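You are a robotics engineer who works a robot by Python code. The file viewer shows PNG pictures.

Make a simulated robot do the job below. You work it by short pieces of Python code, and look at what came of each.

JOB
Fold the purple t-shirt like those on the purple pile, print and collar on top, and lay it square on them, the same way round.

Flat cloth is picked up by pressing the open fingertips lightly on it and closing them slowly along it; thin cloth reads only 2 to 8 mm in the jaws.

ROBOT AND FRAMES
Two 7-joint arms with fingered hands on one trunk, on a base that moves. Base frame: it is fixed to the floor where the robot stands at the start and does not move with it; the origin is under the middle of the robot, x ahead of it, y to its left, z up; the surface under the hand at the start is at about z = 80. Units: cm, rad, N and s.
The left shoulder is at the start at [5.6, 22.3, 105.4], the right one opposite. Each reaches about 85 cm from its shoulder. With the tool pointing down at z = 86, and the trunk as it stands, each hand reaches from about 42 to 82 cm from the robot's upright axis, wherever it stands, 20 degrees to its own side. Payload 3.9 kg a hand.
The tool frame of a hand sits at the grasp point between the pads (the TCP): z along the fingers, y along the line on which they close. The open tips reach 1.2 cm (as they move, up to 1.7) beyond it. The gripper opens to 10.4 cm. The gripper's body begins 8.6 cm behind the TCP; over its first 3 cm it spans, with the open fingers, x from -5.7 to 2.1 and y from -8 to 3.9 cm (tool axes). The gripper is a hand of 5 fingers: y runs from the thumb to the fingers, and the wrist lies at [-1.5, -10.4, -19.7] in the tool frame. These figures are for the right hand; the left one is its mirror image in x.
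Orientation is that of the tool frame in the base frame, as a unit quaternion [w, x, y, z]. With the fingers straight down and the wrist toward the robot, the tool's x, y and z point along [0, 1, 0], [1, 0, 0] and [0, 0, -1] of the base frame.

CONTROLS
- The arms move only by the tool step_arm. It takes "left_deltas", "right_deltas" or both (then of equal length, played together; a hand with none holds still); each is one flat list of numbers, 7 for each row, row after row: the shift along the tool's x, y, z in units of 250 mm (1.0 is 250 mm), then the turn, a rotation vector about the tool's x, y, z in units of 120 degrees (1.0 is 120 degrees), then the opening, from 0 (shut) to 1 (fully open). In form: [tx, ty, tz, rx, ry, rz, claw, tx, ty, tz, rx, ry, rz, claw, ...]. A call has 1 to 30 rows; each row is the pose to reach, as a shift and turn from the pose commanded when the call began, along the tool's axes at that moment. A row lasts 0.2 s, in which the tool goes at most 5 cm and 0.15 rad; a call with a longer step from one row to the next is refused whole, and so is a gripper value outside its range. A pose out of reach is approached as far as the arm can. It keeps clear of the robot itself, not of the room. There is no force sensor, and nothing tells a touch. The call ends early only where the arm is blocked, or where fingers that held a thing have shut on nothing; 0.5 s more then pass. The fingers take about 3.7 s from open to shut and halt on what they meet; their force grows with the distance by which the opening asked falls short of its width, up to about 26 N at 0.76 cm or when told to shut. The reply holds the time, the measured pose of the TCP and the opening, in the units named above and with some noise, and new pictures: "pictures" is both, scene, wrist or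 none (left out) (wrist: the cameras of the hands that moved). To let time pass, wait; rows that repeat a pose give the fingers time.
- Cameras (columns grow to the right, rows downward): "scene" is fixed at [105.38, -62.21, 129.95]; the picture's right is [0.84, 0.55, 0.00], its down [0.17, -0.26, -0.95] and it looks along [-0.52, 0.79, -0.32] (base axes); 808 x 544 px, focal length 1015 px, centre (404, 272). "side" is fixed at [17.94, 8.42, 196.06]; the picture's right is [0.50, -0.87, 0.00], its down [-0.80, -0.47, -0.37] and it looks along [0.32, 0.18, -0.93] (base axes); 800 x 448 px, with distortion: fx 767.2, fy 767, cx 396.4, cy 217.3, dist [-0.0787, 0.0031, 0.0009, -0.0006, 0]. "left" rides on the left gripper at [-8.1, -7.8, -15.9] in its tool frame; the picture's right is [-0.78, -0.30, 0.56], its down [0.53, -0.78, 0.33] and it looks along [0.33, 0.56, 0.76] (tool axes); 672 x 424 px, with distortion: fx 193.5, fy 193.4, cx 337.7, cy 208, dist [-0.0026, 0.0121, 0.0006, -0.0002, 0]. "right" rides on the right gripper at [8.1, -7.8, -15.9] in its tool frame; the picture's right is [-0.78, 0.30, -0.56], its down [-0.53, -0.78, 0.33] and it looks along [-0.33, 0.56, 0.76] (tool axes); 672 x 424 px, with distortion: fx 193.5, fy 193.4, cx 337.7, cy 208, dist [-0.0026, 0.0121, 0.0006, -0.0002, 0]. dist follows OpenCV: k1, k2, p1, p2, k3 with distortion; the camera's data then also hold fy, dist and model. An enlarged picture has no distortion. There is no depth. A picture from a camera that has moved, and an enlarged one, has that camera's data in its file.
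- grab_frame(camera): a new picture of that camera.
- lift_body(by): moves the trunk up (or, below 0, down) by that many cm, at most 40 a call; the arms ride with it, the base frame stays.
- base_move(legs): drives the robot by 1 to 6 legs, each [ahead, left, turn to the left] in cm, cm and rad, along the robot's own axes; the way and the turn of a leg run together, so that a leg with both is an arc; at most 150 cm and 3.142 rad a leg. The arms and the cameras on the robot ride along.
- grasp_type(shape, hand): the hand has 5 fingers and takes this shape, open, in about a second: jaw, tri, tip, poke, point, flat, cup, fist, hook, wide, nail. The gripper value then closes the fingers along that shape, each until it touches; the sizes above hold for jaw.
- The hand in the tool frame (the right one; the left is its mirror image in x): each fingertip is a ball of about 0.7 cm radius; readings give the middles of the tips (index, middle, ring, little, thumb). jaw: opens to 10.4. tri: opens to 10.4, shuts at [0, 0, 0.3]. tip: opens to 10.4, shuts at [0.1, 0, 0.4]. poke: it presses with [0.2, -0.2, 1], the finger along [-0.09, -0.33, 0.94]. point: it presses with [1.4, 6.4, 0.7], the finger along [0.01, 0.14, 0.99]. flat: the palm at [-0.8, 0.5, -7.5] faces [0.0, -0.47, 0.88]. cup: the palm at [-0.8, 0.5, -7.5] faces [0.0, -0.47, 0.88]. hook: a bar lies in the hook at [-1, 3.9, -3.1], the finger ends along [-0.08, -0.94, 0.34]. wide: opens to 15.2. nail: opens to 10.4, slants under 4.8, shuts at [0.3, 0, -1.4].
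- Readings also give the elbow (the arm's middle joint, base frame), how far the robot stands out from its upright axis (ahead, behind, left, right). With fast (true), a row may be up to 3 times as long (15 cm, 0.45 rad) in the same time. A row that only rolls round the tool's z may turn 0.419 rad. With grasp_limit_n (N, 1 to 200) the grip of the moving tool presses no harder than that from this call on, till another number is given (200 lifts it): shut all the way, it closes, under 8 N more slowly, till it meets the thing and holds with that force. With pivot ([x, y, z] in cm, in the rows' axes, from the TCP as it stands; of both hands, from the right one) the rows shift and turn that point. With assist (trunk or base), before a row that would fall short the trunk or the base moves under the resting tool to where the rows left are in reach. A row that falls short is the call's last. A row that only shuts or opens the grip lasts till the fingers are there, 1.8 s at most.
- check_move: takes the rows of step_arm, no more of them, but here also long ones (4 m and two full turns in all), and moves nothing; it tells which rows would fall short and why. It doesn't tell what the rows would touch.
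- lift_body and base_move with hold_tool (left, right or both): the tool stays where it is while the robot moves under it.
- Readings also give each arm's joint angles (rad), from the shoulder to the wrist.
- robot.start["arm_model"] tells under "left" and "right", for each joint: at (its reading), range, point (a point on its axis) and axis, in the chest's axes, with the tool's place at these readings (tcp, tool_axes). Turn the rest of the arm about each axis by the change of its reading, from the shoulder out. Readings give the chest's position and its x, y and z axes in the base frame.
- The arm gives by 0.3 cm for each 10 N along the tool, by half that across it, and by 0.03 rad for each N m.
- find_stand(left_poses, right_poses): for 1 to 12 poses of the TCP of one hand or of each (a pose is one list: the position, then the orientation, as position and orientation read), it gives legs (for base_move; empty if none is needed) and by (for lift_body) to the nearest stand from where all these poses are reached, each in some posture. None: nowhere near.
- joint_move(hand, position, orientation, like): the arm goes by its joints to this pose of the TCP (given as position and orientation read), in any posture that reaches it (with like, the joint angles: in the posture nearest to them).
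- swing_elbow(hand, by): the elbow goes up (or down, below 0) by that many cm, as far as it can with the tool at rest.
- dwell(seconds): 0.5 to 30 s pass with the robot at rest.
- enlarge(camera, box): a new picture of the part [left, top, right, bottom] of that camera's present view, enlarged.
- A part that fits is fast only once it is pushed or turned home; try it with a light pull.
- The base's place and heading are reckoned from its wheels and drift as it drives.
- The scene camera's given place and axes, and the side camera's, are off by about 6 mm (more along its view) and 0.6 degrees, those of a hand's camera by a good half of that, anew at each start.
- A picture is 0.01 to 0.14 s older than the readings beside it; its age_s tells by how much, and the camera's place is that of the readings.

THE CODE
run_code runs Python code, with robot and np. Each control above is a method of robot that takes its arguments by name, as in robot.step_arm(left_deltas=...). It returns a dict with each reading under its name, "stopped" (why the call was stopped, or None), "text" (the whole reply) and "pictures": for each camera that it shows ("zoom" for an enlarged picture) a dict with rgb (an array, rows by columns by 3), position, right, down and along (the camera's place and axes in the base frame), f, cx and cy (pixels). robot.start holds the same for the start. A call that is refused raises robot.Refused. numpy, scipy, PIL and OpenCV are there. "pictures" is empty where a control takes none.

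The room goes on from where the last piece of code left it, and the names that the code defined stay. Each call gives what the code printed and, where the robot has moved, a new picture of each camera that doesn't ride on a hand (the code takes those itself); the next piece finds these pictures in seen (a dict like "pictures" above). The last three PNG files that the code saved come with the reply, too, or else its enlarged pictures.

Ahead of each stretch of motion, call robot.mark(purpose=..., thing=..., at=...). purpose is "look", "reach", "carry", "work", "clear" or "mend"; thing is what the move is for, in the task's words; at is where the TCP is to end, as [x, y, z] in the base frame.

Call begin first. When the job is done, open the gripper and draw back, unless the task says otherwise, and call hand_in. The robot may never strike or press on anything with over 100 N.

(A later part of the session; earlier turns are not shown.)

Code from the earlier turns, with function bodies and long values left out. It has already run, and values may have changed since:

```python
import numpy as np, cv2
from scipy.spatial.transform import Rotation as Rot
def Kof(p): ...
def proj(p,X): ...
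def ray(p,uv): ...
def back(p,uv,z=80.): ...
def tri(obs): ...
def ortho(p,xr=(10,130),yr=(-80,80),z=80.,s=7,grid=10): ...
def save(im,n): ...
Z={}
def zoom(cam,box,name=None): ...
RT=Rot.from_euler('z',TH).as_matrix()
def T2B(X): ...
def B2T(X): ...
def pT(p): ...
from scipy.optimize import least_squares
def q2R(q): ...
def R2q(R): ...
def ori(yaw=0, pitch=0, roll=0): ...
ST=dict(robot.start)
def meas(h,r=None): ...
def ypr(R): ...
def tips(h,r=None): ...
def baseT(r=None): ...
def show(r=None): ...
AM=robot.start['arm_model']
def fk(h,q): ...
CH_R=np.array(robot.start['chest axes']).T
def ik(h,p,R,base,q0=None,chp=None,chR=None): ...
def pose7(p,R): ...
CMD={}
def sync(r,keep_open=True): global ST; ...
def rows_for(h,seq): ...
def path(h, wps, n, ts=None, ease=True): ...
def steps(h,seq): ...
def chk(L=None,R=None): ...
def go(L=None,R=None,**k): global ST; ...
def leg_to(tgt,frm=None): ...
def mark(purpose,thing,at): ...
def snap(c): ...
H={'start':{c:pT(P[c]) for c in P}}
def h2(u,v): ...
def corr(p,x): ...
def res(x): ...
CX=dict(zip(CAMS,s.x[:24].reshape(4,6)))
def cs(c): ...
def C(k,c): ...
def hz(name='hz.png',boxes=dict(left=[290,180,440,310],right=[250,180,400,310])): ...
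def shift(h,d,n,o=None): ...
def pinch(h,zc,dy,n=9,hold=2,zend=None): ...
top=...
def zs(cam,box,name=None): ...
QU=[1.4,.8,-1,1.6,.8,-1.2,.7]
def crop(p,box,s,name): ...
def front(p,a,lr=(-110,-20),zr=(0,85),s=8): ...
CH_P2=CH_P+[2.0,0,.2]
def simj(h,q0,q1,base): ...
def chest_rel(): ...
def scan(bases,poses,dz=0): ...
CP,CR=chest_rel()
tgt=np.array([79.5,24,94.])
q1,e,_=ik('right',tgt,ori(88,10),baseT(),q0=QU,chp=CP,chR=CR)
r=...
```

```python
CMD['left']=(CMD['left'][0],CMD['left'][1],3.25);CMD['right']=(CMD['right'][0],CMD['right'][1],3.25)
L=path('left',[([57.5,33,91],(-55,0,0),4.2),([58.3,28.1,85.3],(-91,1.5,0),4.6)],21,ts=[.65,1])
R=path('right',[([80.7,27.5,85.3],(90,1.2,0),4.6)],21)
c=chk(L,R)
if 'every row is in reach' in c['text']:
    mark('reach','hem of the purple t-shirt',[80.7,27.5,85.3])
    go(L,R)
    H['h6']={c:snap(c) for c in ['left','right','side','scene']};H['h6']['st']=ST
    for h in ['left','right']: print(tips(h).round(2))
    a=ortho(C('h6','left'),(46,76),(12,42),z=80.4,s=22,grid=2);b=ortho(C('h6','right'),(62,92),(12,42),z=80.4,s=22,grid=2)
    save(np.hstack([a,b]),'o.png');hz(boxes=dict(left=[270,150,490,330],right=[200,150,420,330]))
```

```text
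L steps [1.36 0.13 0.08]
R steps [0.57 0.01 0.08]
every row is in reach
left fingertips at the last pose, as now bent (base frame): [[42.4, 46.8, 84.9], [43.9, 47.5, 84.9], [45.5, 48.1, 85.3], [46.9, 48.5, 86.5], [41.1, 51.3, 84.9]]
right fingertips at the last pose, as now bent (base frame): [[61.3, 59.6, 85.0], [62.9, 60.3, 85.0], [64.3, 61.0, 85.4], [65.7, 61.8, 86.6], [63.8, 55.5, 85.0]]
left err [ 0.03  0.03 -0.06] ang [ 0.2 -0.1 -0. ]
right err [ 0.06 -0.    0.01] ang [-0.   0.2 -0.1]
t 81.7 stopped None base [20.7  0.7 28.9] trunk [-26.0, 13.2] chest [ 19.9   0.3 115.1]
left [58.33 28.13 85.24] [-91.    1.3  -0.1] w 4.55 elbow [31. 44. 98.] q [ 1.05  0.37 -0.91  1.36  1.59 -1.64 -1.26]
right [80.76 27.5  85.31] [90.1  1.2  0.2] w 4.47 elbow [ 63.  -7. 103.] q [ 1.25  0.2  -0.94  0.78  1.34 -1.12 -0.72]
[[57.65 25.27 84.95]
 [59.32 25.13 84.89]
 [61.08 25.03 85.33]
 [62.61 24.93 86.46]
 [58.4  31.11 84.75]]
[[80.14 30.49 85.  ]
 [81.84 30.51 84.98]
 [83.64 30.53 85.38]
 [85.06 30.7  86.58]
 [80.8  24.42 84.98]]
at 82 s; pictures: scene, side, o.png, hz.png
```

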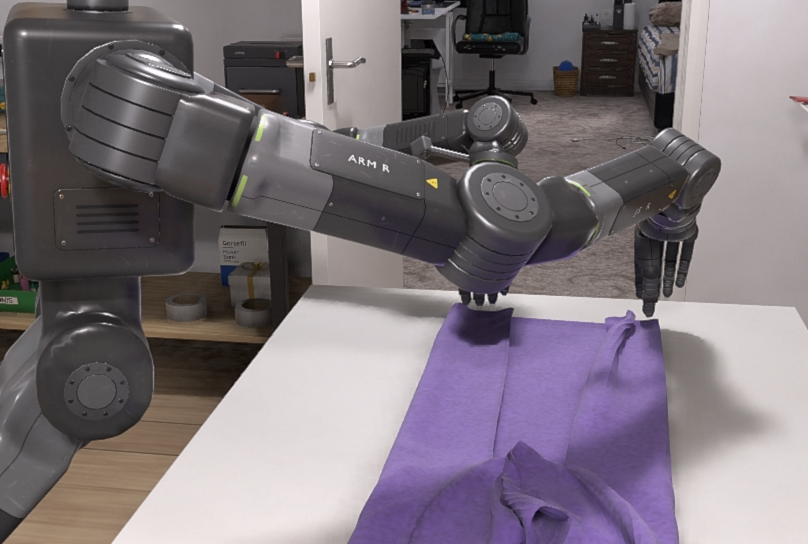

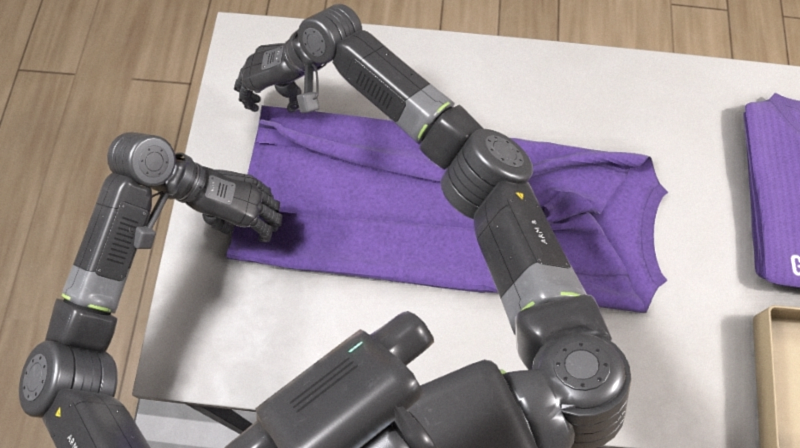

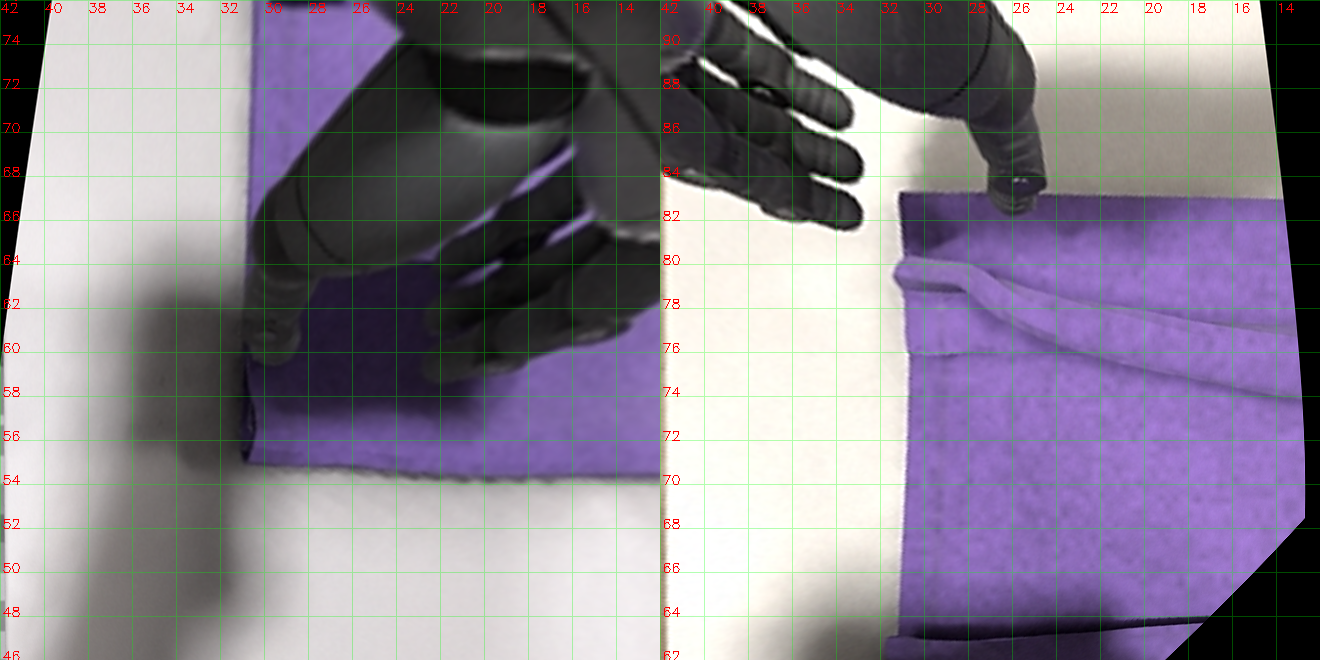

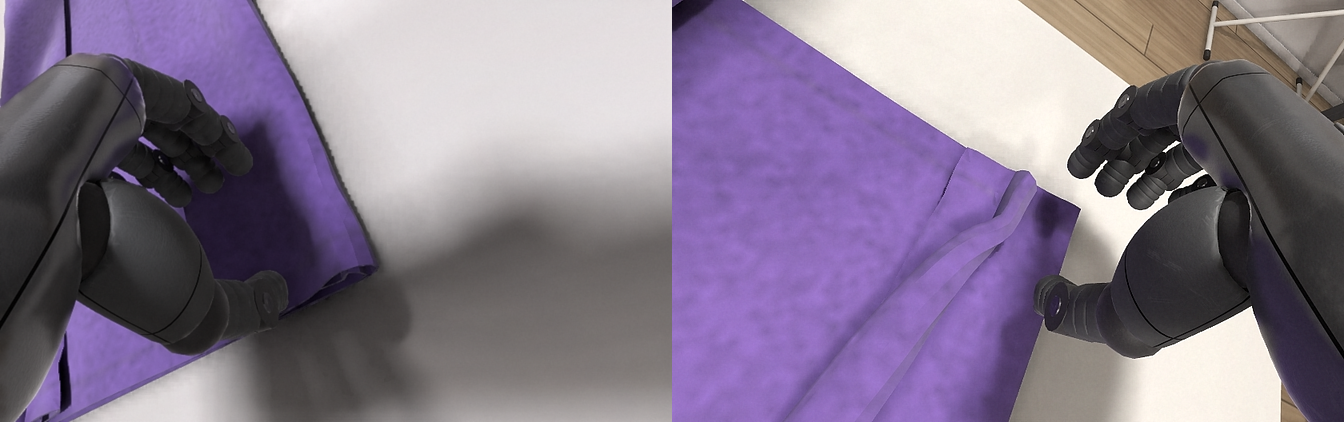

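```python
L=path('left',[([58.1,27.65,81.2],(-91,1.0,0),4.6)],6);R=path('right',[([80.5,27.3,81.2],(90,1.0,0),4.6)],6)
c=chk(L,R)
if 'every row is in reach' in c['text']:
    mark('reach','hem of the purple t-shirt',[80.5,27.3,81.3])
    go(L,R)
    for h in ['left','right']: print(tips(h).round(2))
    hz('z1.png')
    ez=[meas(h)[0][2]-CMD[h][0][2] for h in ['left','right']]
    if min(ez)>.2:
        mark('work','pinch the hem of the purple t-shirt',[80.5,25.3,81.3])
        go(pinch('left',81.15,2.0,n=11,hold=3,zend=81.0),pinch('right',81.15,-2.0,n=11,hold=3,zend=81.0),grasp_limit_n=14)
        for h in ['left','right']: print(ST[h+'_fingertips']);print(tips(h).round(2))
        hz();top()
```

```text
L steps [0.86 0.   0.  ]
R steps [0.85 0.   0.  ]
every row is in reach
left fingertips at the last pose, as now bent (base frame): [[42.6, 45.8, 80.8], [44.2, 46.3, 80.8], [45.8, 47.0, 81.2], [47.2, 47.4, 82.4], [40.9, 51.4, 80.8]]
right fingertips at the last pose, as now bent (base frame): [[60.9, 60.0, 80.9], [62.5, 60.6, 80.9], [64.0, 61.3, 81.3], [65.3, 62.1, 82.5], [63.9, 54.7, 80.9]]
left err [ 0.02 -0.03  0.3 ] ang [ 0.4 -0.1 -0.2]
right err [0.01 0.08 0.36] ang [-0.3 -0.  -0.1]
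t 83.4 stopped None base [20.7  0.7 28.9] trunk [-26.0, 13.2] chest [ 19.7   0.2 115.1]
left [58.12 27.62 81.5 ] [-90.8   0.6  -0.1] w 4.6 elbow [30. 43. 97.] q [ 1.    0.36 -0.93  1.33  1.54 -1.59 -1.31]
right [80.51 27.38 81.56] [90.1  1.3 -0. ] w 4.55 elbow [ 62.  -6. 102.] q [ 1.2   0.17 -0.93  0.72  1.33 -1.07 -0.78]
[[57.45 24.76 81.18]
 [59.12 24.63 81.12]
 [60.88 24.52 81.55]
 [62.41 24.41 82.68]
 [58.2  30.7  81.18]]
[[79.88 30.38 81.25]
 [81.58 30.39 81.24]
 [83.38 30.41 81.65]
 [84.8  30.58 82.85]
 [80.62 24.28 81.19]]
left err [0.03 0.08 0.39] ang [-0.1  0.1 -0.2]
right err [-0.02  0.2   0.41] ang [-0.3 -0.  -0.1]
t 86.5 stopped None base [20.7  0.7 28.9] trunk [-26.0, 13.2] chest [ 19.7   0.3 115.1]
left [58.1  25.73 81.39] [-90.8   1.1   0.1] w 1.33 elbow [30. 42. 96.] q [ 0.98  0.34 -0.94  1.36  1.53 -1.57 -1.28]
right [80.48 25.5  81.41] [90.1  1.3 -0. ] w 1.33 elbow [ 62.  -9. 101.] q [ 1.16  0.24 -0.93  0.82  1.33 -1.08 -0.75]
[[-0.63, 1.01, 0.3], [1.06, 1.31, 0.27], [2.72, 0.89, 0.06], [4.15, 1.03, -1.2], [-0.06, -0.83, 0.07]]
[[57.45 24.73 81.11]
 [59.14 24.4  81.15]
 [60.8  24.8  81.35]
 [62.23 24.67 82.62]
 [58.05 26.56 81.3 ]]
[[0.56, 1.32, 0.3], [-1.11, 1.38, 0.29], [-2.75, 0.8, 0.01], [-4.19, 1.02, -1.18], [0.19, -0.49, 0.01]]
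[[79.92 26.82 81.14]
 [81.59 26.89 81.15]
 [83.23 26.3  81.42]
 [84.67 26.5  82.62]
 [80.3  25.01 81.39]]
at 87 s; pictures: scene, side, z1.png, hz.png, top.png
```

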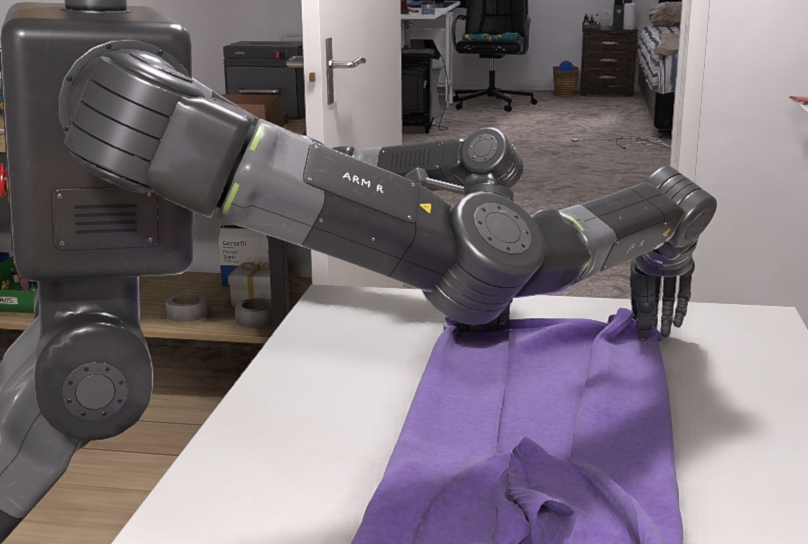

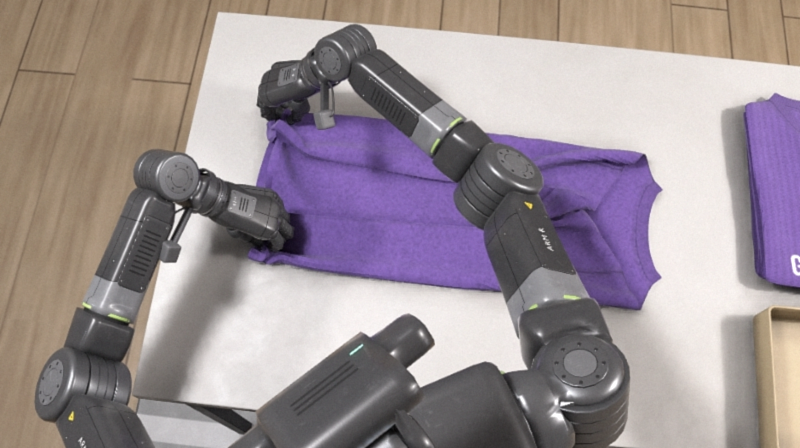

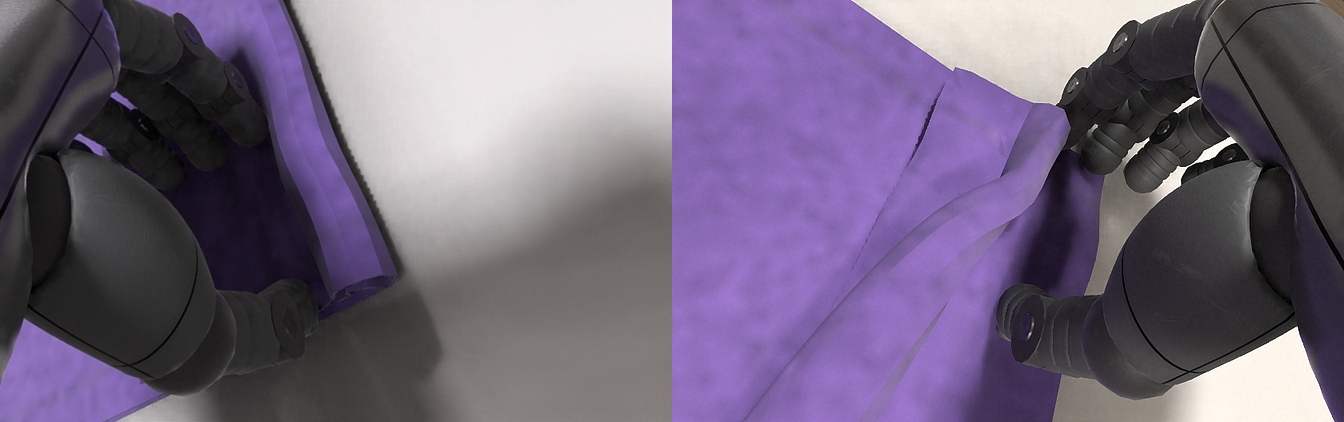

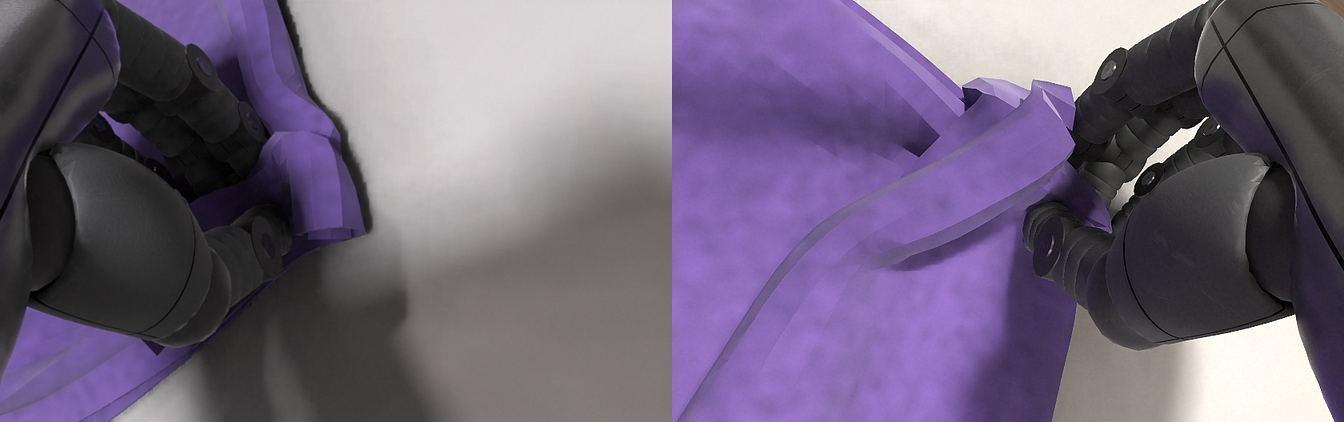

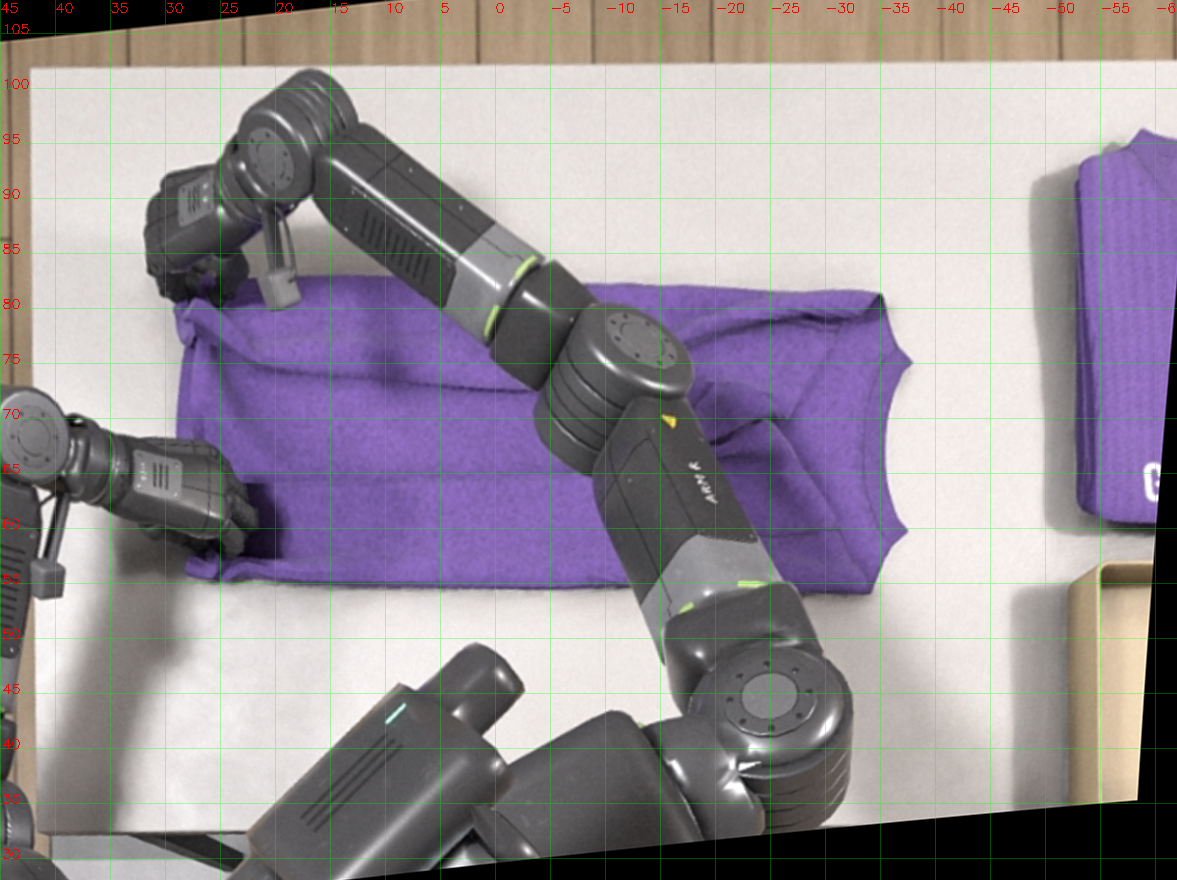

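```python
L=path('left',[([58.0,22.5,85.5],(-91,-3,0),0),([57.8,10.5,97],(-91,-12,0),0)],12,ts=[.27,1]);R=path('right',[([80.4,22.3,85.5],(90,4,0),0),([80.2,10.3,97],(90,15,0),0)],12,ts=[.27,1])
c=chk(L,R)
if 'every row is in reach' in c['text']:
    mark('work','fold the hem of the purple t-shirt up to the collar',[79.2,-27,87])
    go(L,R)
    zs('scene',[380,150,780,420],'z1')
    if not ST['stopped'] and min(ST['left_gripper_width'],ST['right_gripper_width'])>.5:
        b=baseT();r=robot.base_move(legs=[leg_to([b[0]-.7,b[1]-33,b[2]])]);sync(r);show()
    top()
```

```text
L steps [2.36 0.02 0.  ]
R steps [2.35 0.03 0.  ]
every row is in reach
left fingertips at the last pose, as now bent (base frame): [[48.6, 31.7, 96.4], [50.2, 32.3, 96.4], [51.6, 33.1, 96.6], [53.1, 33.3, 97.9], [48.3, 33.6, 97.0]]
right fingertips at the last pose, as now bent (base frame): [[68.2, 42.7, 97.0], [69.7, 43.4, 97.1], [71.5, 43.6, 97.2], [72.9, 44.0, 98.4], [69.3, 41.2, 96.9]]
left err [ 0.04 -0.09 -0.1 ] ang [ 0.1 -0.3 -0.1]
right err [ 0.12 -0.09  0.02] ang [ 0.   0.3 -0. ]
t 89.6 stopped None base [20.7  0.6 28.9] trunk [-26.0, 13.2] chest [1.990e+01 1.000e-01 1.151e+02]
left [57.84 10.41 96.9 ] [-90.9 -12.1  -0.2] w 0.88 elbow [ 40.  37. 107.] q [ 1.38  0.06 -1.14  1.57  1.57 -1.62 -0.63]
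right [80.32 10.21 97.02] [90.  15.   0.2] w 0.94 elbow [ 63. -27. 102.] q [ 1.06  0.78 -0.68  1.47  1.62 -1.21 -0.64]
t 92.7 stopped None base [ 19.9 -32.5  29.3] trunk [-26.0, 13.1] chest [ 19.2 -33.  115.1]
left [ 57.21 -22.57  96.9 ] [-90.7 -12.1  -0.3] w 0.88 elbow [ 39.   4. 107.] q [ 1.38  0.06 -1.14  1.57  1.57 -1.62 -0.63]
right [ 79.6  -22.67  96.97] [90.1 14.9  0.3] w 0.94 elbow [ 63. -59. 102.] q [ 1.06  0.78 -0.68  1.48  1.62 -1.21 -0.64]
at 93 s; pictures: scene, side, z1.png, top.png
```

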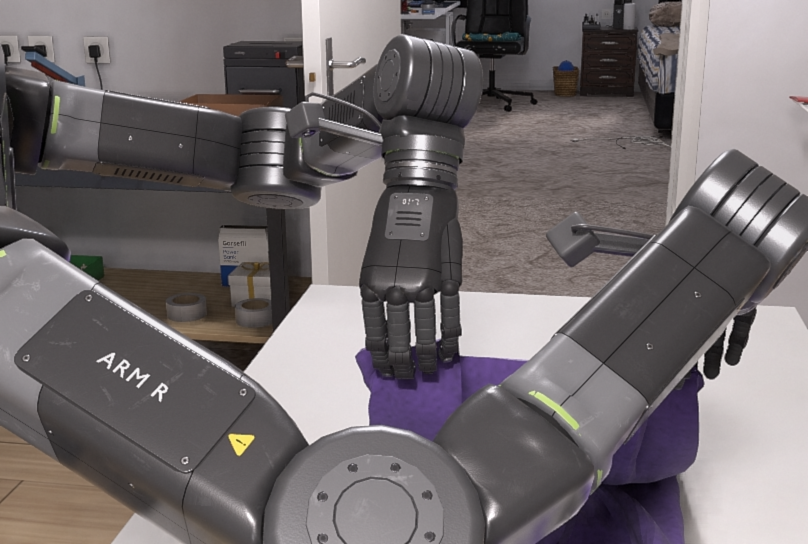

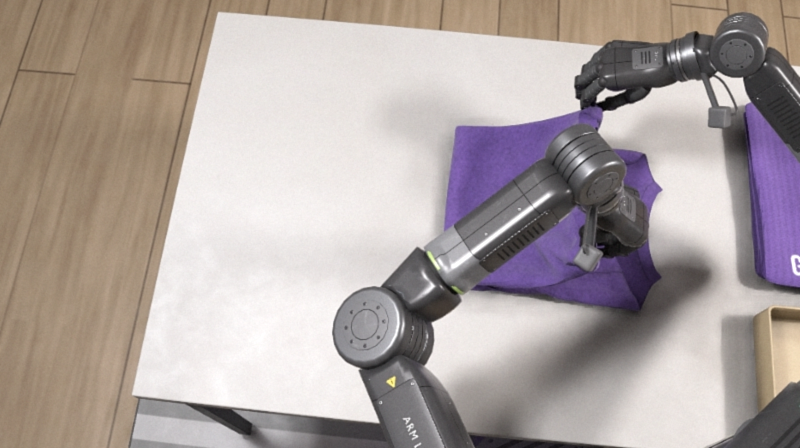

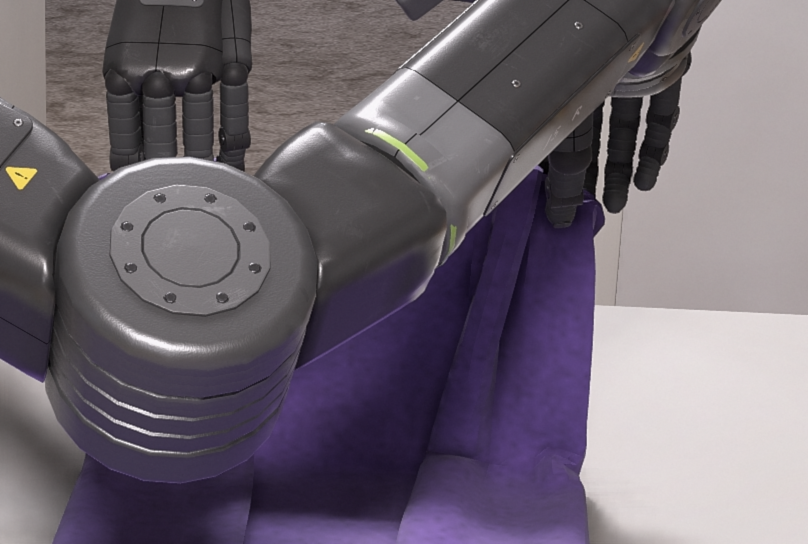

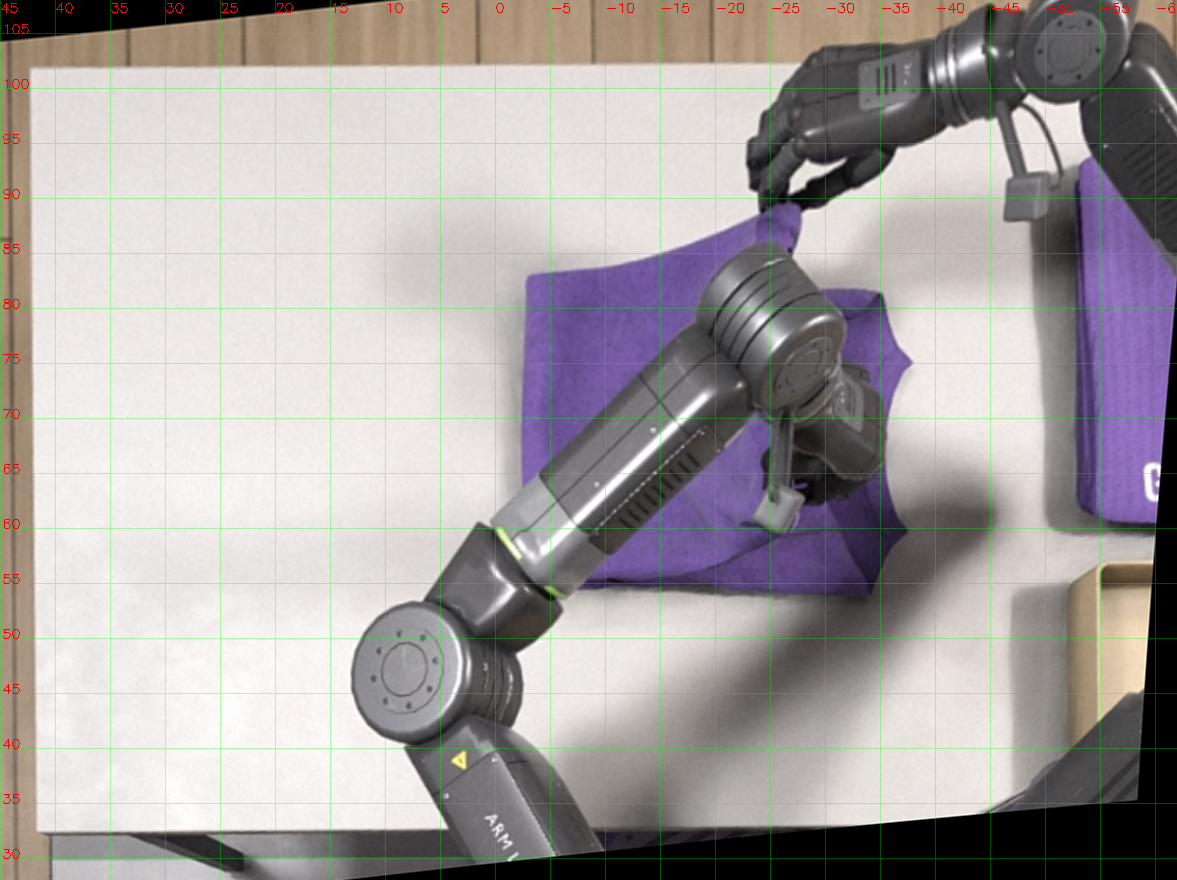

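```python
L=path('left',[([57.0,-25.3,91],(-90,-22,0),0),([56.9,-27.8,84.2],(-90,-30,0),0)],10,ts=[.48,1]);R=path('right',[([79.4,-25.4,91],(90,22,0),0),([79.2,-27.9,84.2],(90,28,0),0)],10,ts=[.48,1])
c=chk(L,R)
for h,s in (('left',L),('right',R)):
    print(ik(h,s[-1][0],s[-1][1],baseT(),q0=ST[h+'_joint angles'],chp=CP,chR=CR))
if 'every row is in reach' in c['text']:
    mark('work','fold the hem of the purple t-shirt up to the collar',[79.2,-27.9,84.2])
    go(L,R)
    top();hz(boxes=dict(left=[230,100,560,370],right=[120,100,450,370]))
```

```text
L steps [1.74 0.04 0.  ]
R steps [1.75 0.03 0.  ]
every row is in reach
left fingertips at the last pose, as now bent (base frame): [[63.1, -3.4, 83.3], [64.6, -2.8, 83.4], [66.0, -1.9, 83.8], [67.6, -2.0, 84.9], [62.9, -1.9, 84.5]]
right fingertips at the last pose, as now bent (base frame): [[82.5, 7.3, 84.4], [84.2, 8.0, 84.5], [86.0, 8.2, 84.6], [87.4, 8.4, 85.7], [83.7, 5.9, 83.9]]
(array([ 1.29383481, -0.18024898, -1.48286563,  1.40375333,  1.26409216,
       -1.56084782, -0.52460861]), np.float64(7.049457195297915e-05), array([ 41.60571917,  -3.49447595, 104.33136913]))
(array([ 0.57719709,  0.78304288, -0.41010723,  1.38147055,  1.874697  ,
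       -1.02383523, -1.18307241]), np.float64(0.0006561856866818645), array([ 55.78810378, -63.62058264,  95.78279439]))
left err [ 0.02 -0.04 -0.02] ang [ 0.   0.1 -0.1]
right err [-0.06  0.02  0.  ] ang [ 0.2  0.2 -0. ]
t 95.9 stopped None base [ 19.9 -32.5  29.3] trunk [-26.0, 13.1] chest [ 19.2 -33.1 115.2]
left [ 56.92 -27.84  84.18] [-89.8 -30.    0.2] w 0.6 elbow [ 42.  -3. 107.] q [ 1.41 -0.16 -1.6   1.43  1.4  -1.44 -0.49]
right [ 79.14 -27.88  84.2 ] [90.1 27.8  0.2] w 0.91 elbow [ 56. -64.  95.] q [ 0.6   0.82 -0.47  1.4   1.89 -1.   -1.16]
at 96 s; pictures: scene, side, top.png, hz.png
```

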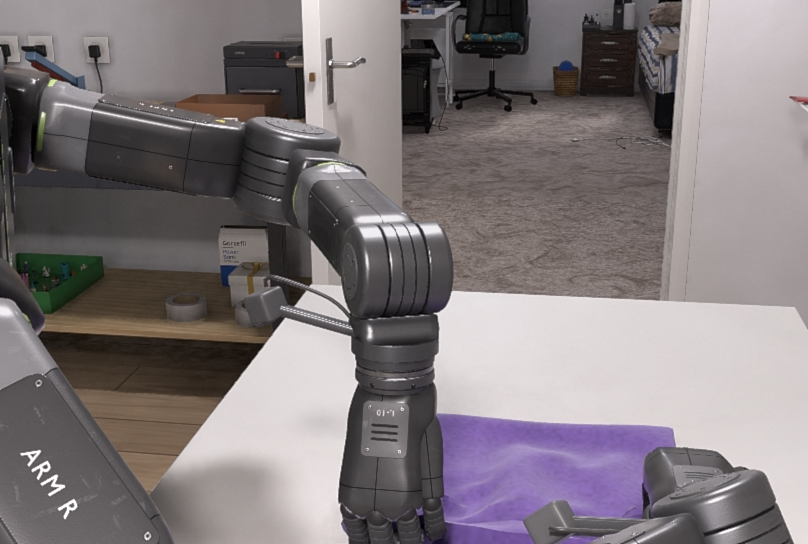

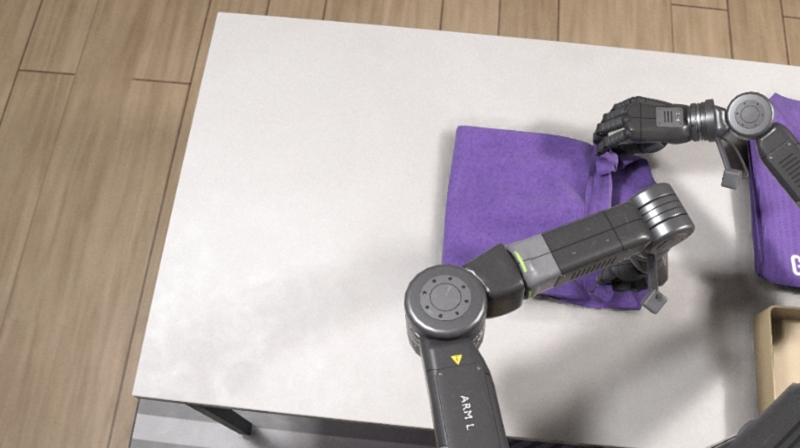

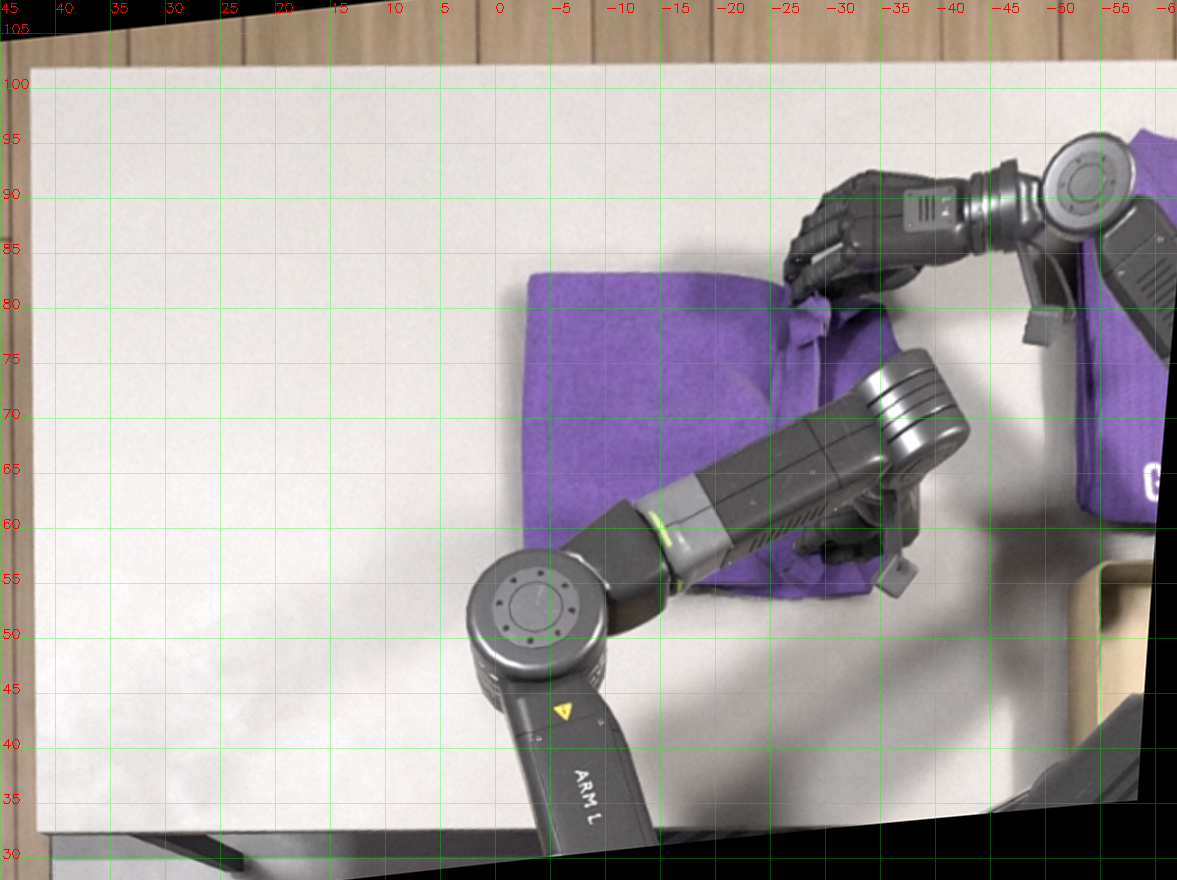

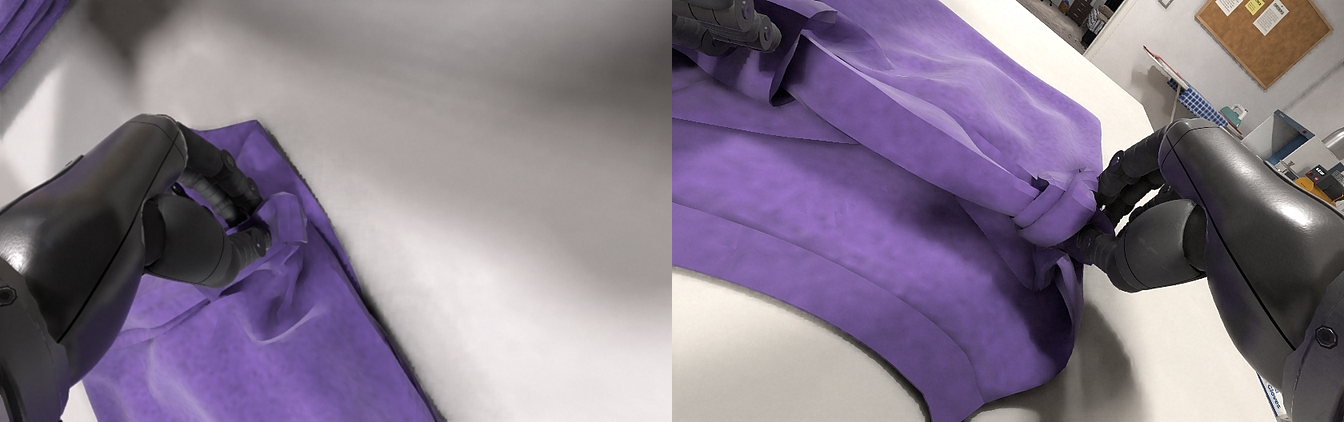

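```python
L=path('left',[([56.9,-28.2,84.0],(-90,-26,0),1.9),([56.9,-30.3,84.3],(-90,-14,0),3.2),([56.9,-31,88],(-88,-6,0),4.0),([56.9,-27,93],(-75,0,0),4.4)],15,ts=[.25,.5,.75,1])
R=path('right',[([79.2,-28.3,84.0],(90,24,0),1.9),([79.2,-30.4,84.3],(90,14,0),3.2),([79.2,-31,88],(90,7,0),4.0),([79.4,-27,93],(90,2,0),4.4)],15,ts=[.25,.5,.75,1])
c=chk(L,R)
if 'every row is in reach' in c['text']:
    mark('clear','hem of the purple t-shirt',[79.4,-27,93])
    go(L,R)
    top();hz(boxes=dict(left=[230,100,600,400],right=[80,100,450,400]))
    H['h7']={c:snap(c) for c in ['left','right','side','scene']};H['h7']['st']=ST
CP,CR=chest_rel()
def ikm(h,p,R,base,q0,dz=0):
    # IK that keeps away from joint ends
    Rb=Rot.from_euler('z',base[2],degrees=True).as_matrix();Cc=Rb@CR;c=Rb@(CP+[0,0,dz])+np.array([base[0],base[1],0])
    pl=Cc.T@(np.array(p)-c);Rl=Cc.T@R.as_matrix();rg=np.array(AM[h]['range']);q0=np.clip(q0,rg[:,0]+.06,rg[:,1]-.06)
    def f(q):
        a,b,_=fk(h,q);m=np.minimum(q-rg[:,0],rg[:,1]-q)
        return np.r_[a-pl,20*Rot.from_matrix(b@Rl.T).as_rotvec(),.02*(q-q0),.4*np.maximum(0,.4-m)]
    s=least_squares(f,q0,bounds=(rg[:,0]+.02,rg[:,1]-.02),max_nfev=80);q=s.x;m=np.minimum(q-rg[:,0],rg[:,1]-q)
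    return q,np.linalg.norm(s.fun[:6]),Cc@fk(h,q)[2][3]+c,m
def scan(bases,poses,dz=0):
    for base in bases:
        print(base)
        for h,p,o in poses:
            q,e,el,m=ikm(h,p,ori(*o),base,np.array(QU),dz);print(f'   {h[0]} {p} {o}: e{e:.1f} margin {m.min():.2f} j{m.argmin()+1} q {np.round(q,1)} el {el.round(0)}')
scan([[19.9,-32.5,29.3],[20,-38,45],[20,-45,45]],[('left',[57.5,-3.8,81.3],(90,-11)),('right',[80,-3.8,81.3],(90,-11)),('left',[57.5,-15,100],(85,0)),('right',[80,-15,100],(85,10)),('left',[58,-15,118],(60,20)),('right',[77,-27,118],(60,20))])
```

```text
L steps [1.65 0.08 0.49]
R steps [1.66 0.07 0.49]
every row is in reach
left fingertips at the last pose, as now bent (base frame): [[63.1, -2.9, 92.6], [64.3, -1.8, 92.7], [65.4, -0.5, 93.0], [66.6, 0.3, 94.2], [62.3, -1.2, 92.8]]
right fingertips at the last pose, as now bent (base frame): [[82.3, 8.2, 92.7], [84.0, 8.9, 92.7], [85.7, 9.1, 93.1], [87.0, 9.8, 94.3], [83.5, 6.8, 92.9]]
left err [-0.05 -0.02  0.  ] ang [-0.2 -0.2  0. ]
right err [-0.04  0.03  0.04] ang [-0.  -0.3 -0.2]
t 101.0 stopped None base [ 19.9 -32.5  29.3] trunk [-26.0, 13.1] chest [ 19.2 -33.  115.2]
left [ 56.85 -27.02  93.  ] [-75.    0.2  -0.2] w 4.24 elbow [ 37.   7. 107.] q [ 1.38  0.18 -1.35  1.72  1.56 -1.16 -0.35]
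right [ 79.36 -26.97  93.04] [90.2  2.  -0.3] w 4.29 elbow [ 62. -60. 103.] q [ 1.05  0.81 -0.72  1.5   1.51 -1.35 -0.61]
[19.9, -32.5, 29.3]
   l [57.5, -3.8, 81.3] (90, -11): e0.0 margin 0.39 j6 q [ 1.6  0.3 -1.9  1.6  1.2 -1.6  2.5] el [ 36.  11. 112.]
   r [80, -3.8, 81.3] (90, -11): e0.3 margin 0.11 j4 q [ 1.4 -0.1 -1.1  0.1  1.4 -1.1 -0.9] el [ 58. -30. 109.]
   l [57.5, -15, 100] (85, 0): e0.0 margin 0.28 j2 q [ 2.2 -0.1 -2.   1.7  1.8 -1.7  2.6] el [ 39.  -3. 132.]
   r [80, -15, 100] (85, 10): e0.0 margin 0.78 j6 q [ 1.3  0.6 -0.8  1.4  1.5 -1.2 -0.4] el [ 65. -52. 106.]
   l [58, -15, 118] (60, 20): e0.0 margin 0.31 j6 q [ 2.6 -0.1 -1.9  1.7  1.7 -1.7  2.1] el [ 30.  -6. 142.]
   r [77, -27, 118] (60, 20): e0.0 margin 0.67 j4 q [ 1.5  1.  -0.7  1.8  1.4 -1.3  0.2] el [ 63. -65. 114.]
[20, -38, 45]
   l [57.5, -3.8, 81.3] (90, -11): e0.0 margin 0.39 j6 q [ 1.5  0.1 -1.7  1.3  1.  -1.6  2.1] el [ 29.   3. 109.]
   r [80, -3.8, 81.3] (90, -11): e0.0 margin 0.60 j4 q [ 1.3  0.3 -0.9  0.6  1.2 -1.2 -0.6] el [ 64. -35. 104.]
   l [57.5, -15, 100] (85, 0): e0.0 margin 0.17 j2 q [ 2.1 -0.2 -1.9  1.5  1.6 -1.7  2.3] el [ 33.  -6. 129.]
   r [80, -15, 100] (85, 10): e0.0 margin 0.87 j6 q [ 1.2  0.9 -0.8  1.5  1.5 -1.1 -0.2] el [ 70. -55. 107.]
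   l [58, -15, 118] (60, 20): e0.0 margin 0.27 j2 q [ 2.5 -0.1 -1.8  1.6  1.5 -1.6  1.9] el [ 26.  -9. 139.]
   r [77, -27, 118] (60, 20): e0.0 margin 0.52 j4 q [ 1.5  1.3 -0.8  2.   1.4 -1.3  0.4] el [ 67. -67. 115.]
[20, -45, 45]
   l [57.5, -3.8, 81.3] (90, -11): e0.0 margin 0.40 j6 q [ 1.4  0.1 -1.6  1.2  0.9 -1.6  1.9] el [ 27.  -2. 106.]
   r [80, -3.8, 81.3] (90, -11): e2.0 margin 0.09 j4 q [ 1.4 -0.  -1.1  0.1  1.4 -1.  -0.8] el [ 60. -34. 109.]
   l [57.5, -15, 100] (85, 0): e0.0 margin 0.32 j2 q [ 2.1 -0.1 -1.9  1.5  1.5 -1.6  2.2] el [ 31.  -9. 128.]
   r [80, -15, 100] (85, 10): e0.0 margin 0.87 j6 q [ 1.3  0.7 -0.9  1.4  1.4 -1.1 -0.2] el [ 70. -55. 107.]
   l [58, -15, 118] (60, 20): e0.0 margin 0.39 j6 q [ 2.4  0.  -1.8  1.7  1.4 -1.6  1.8] el [ 24. -10. 137.]
   r [77, -27, 118] (60, 20): e0.0 margin 0.61 j4 q [ 1.5  1.1 -0.8  1.9  1.2 -1.3  0.5] el [ 70. -66. 115.]
at 101 s; pictures: scene, side, top.png, hz.png
```

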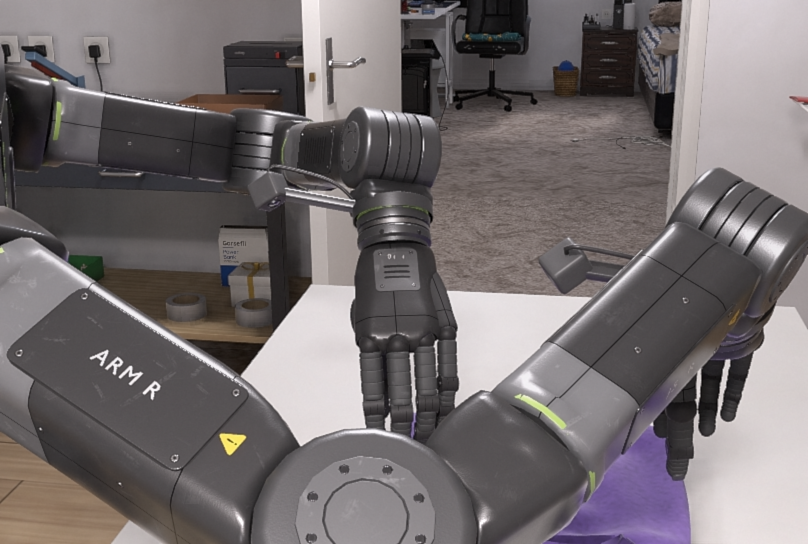

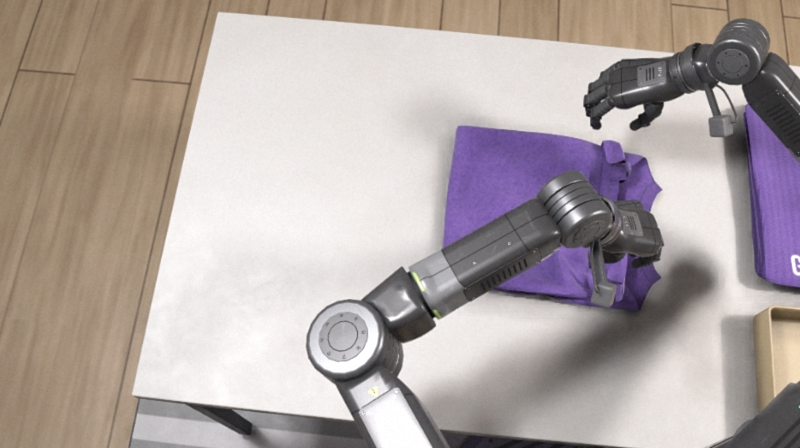

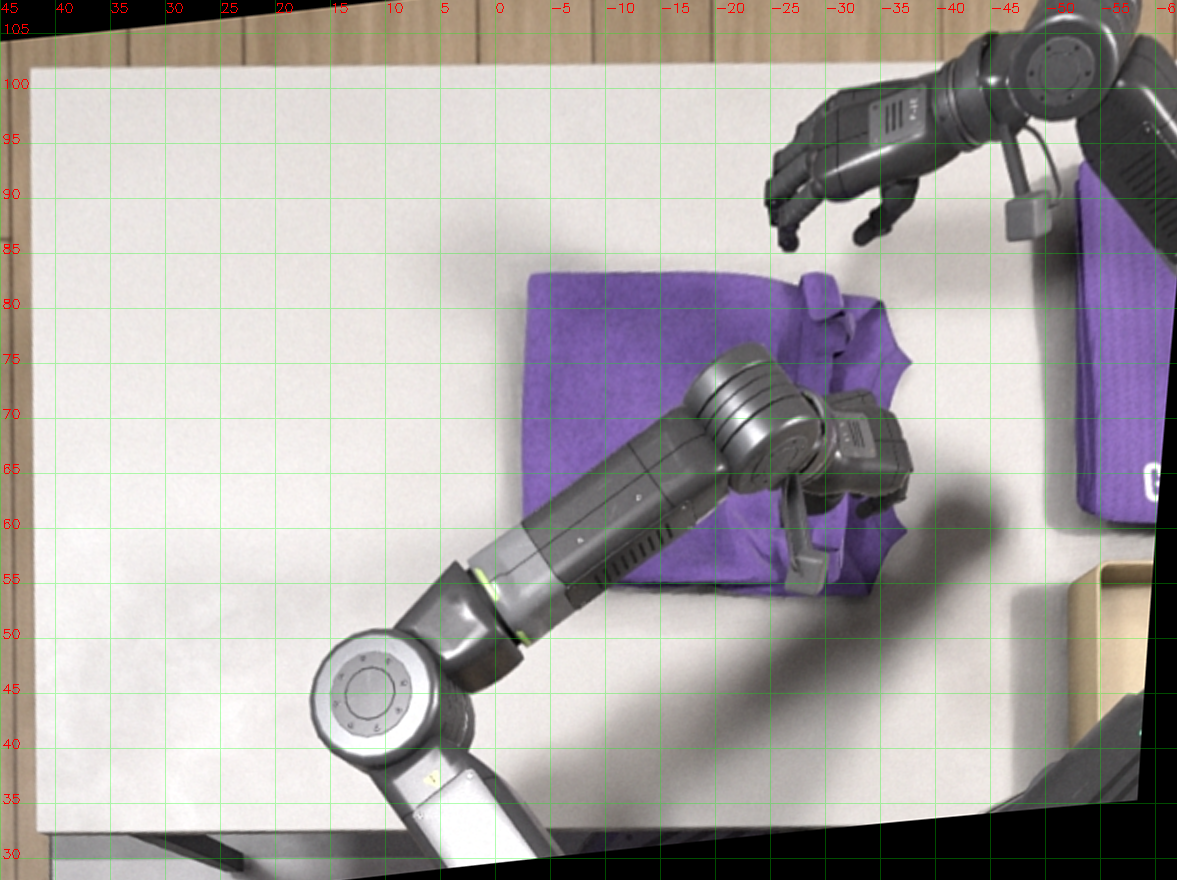

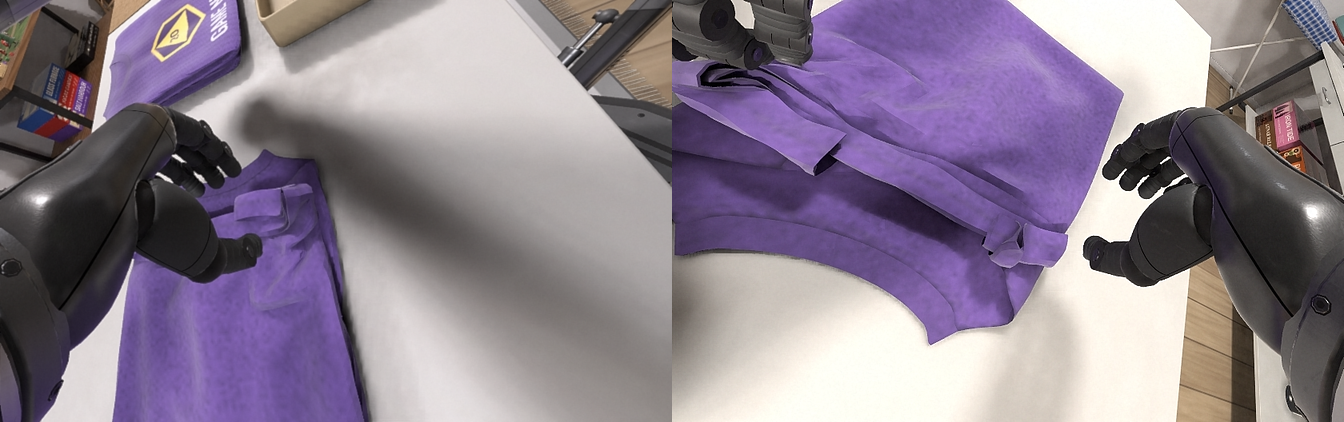

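```python
zs('left',[260,60,440,180],'zP');zs('right',[60,120,330,320],'z2')
a=ortho(Z['zP'],(50,102),(-92,-44),z=83.3,s=16,grid=4);b=ortho(corr(pT(Z['z_pile_right']),CX['right']),(50,102),(-92,-44),z=83.3,s=16,grid=4)
save(np.hstack([a,b]),'o.png')
```

```text
at 101 s; pictures: zP.png, z2.png, o.png
```

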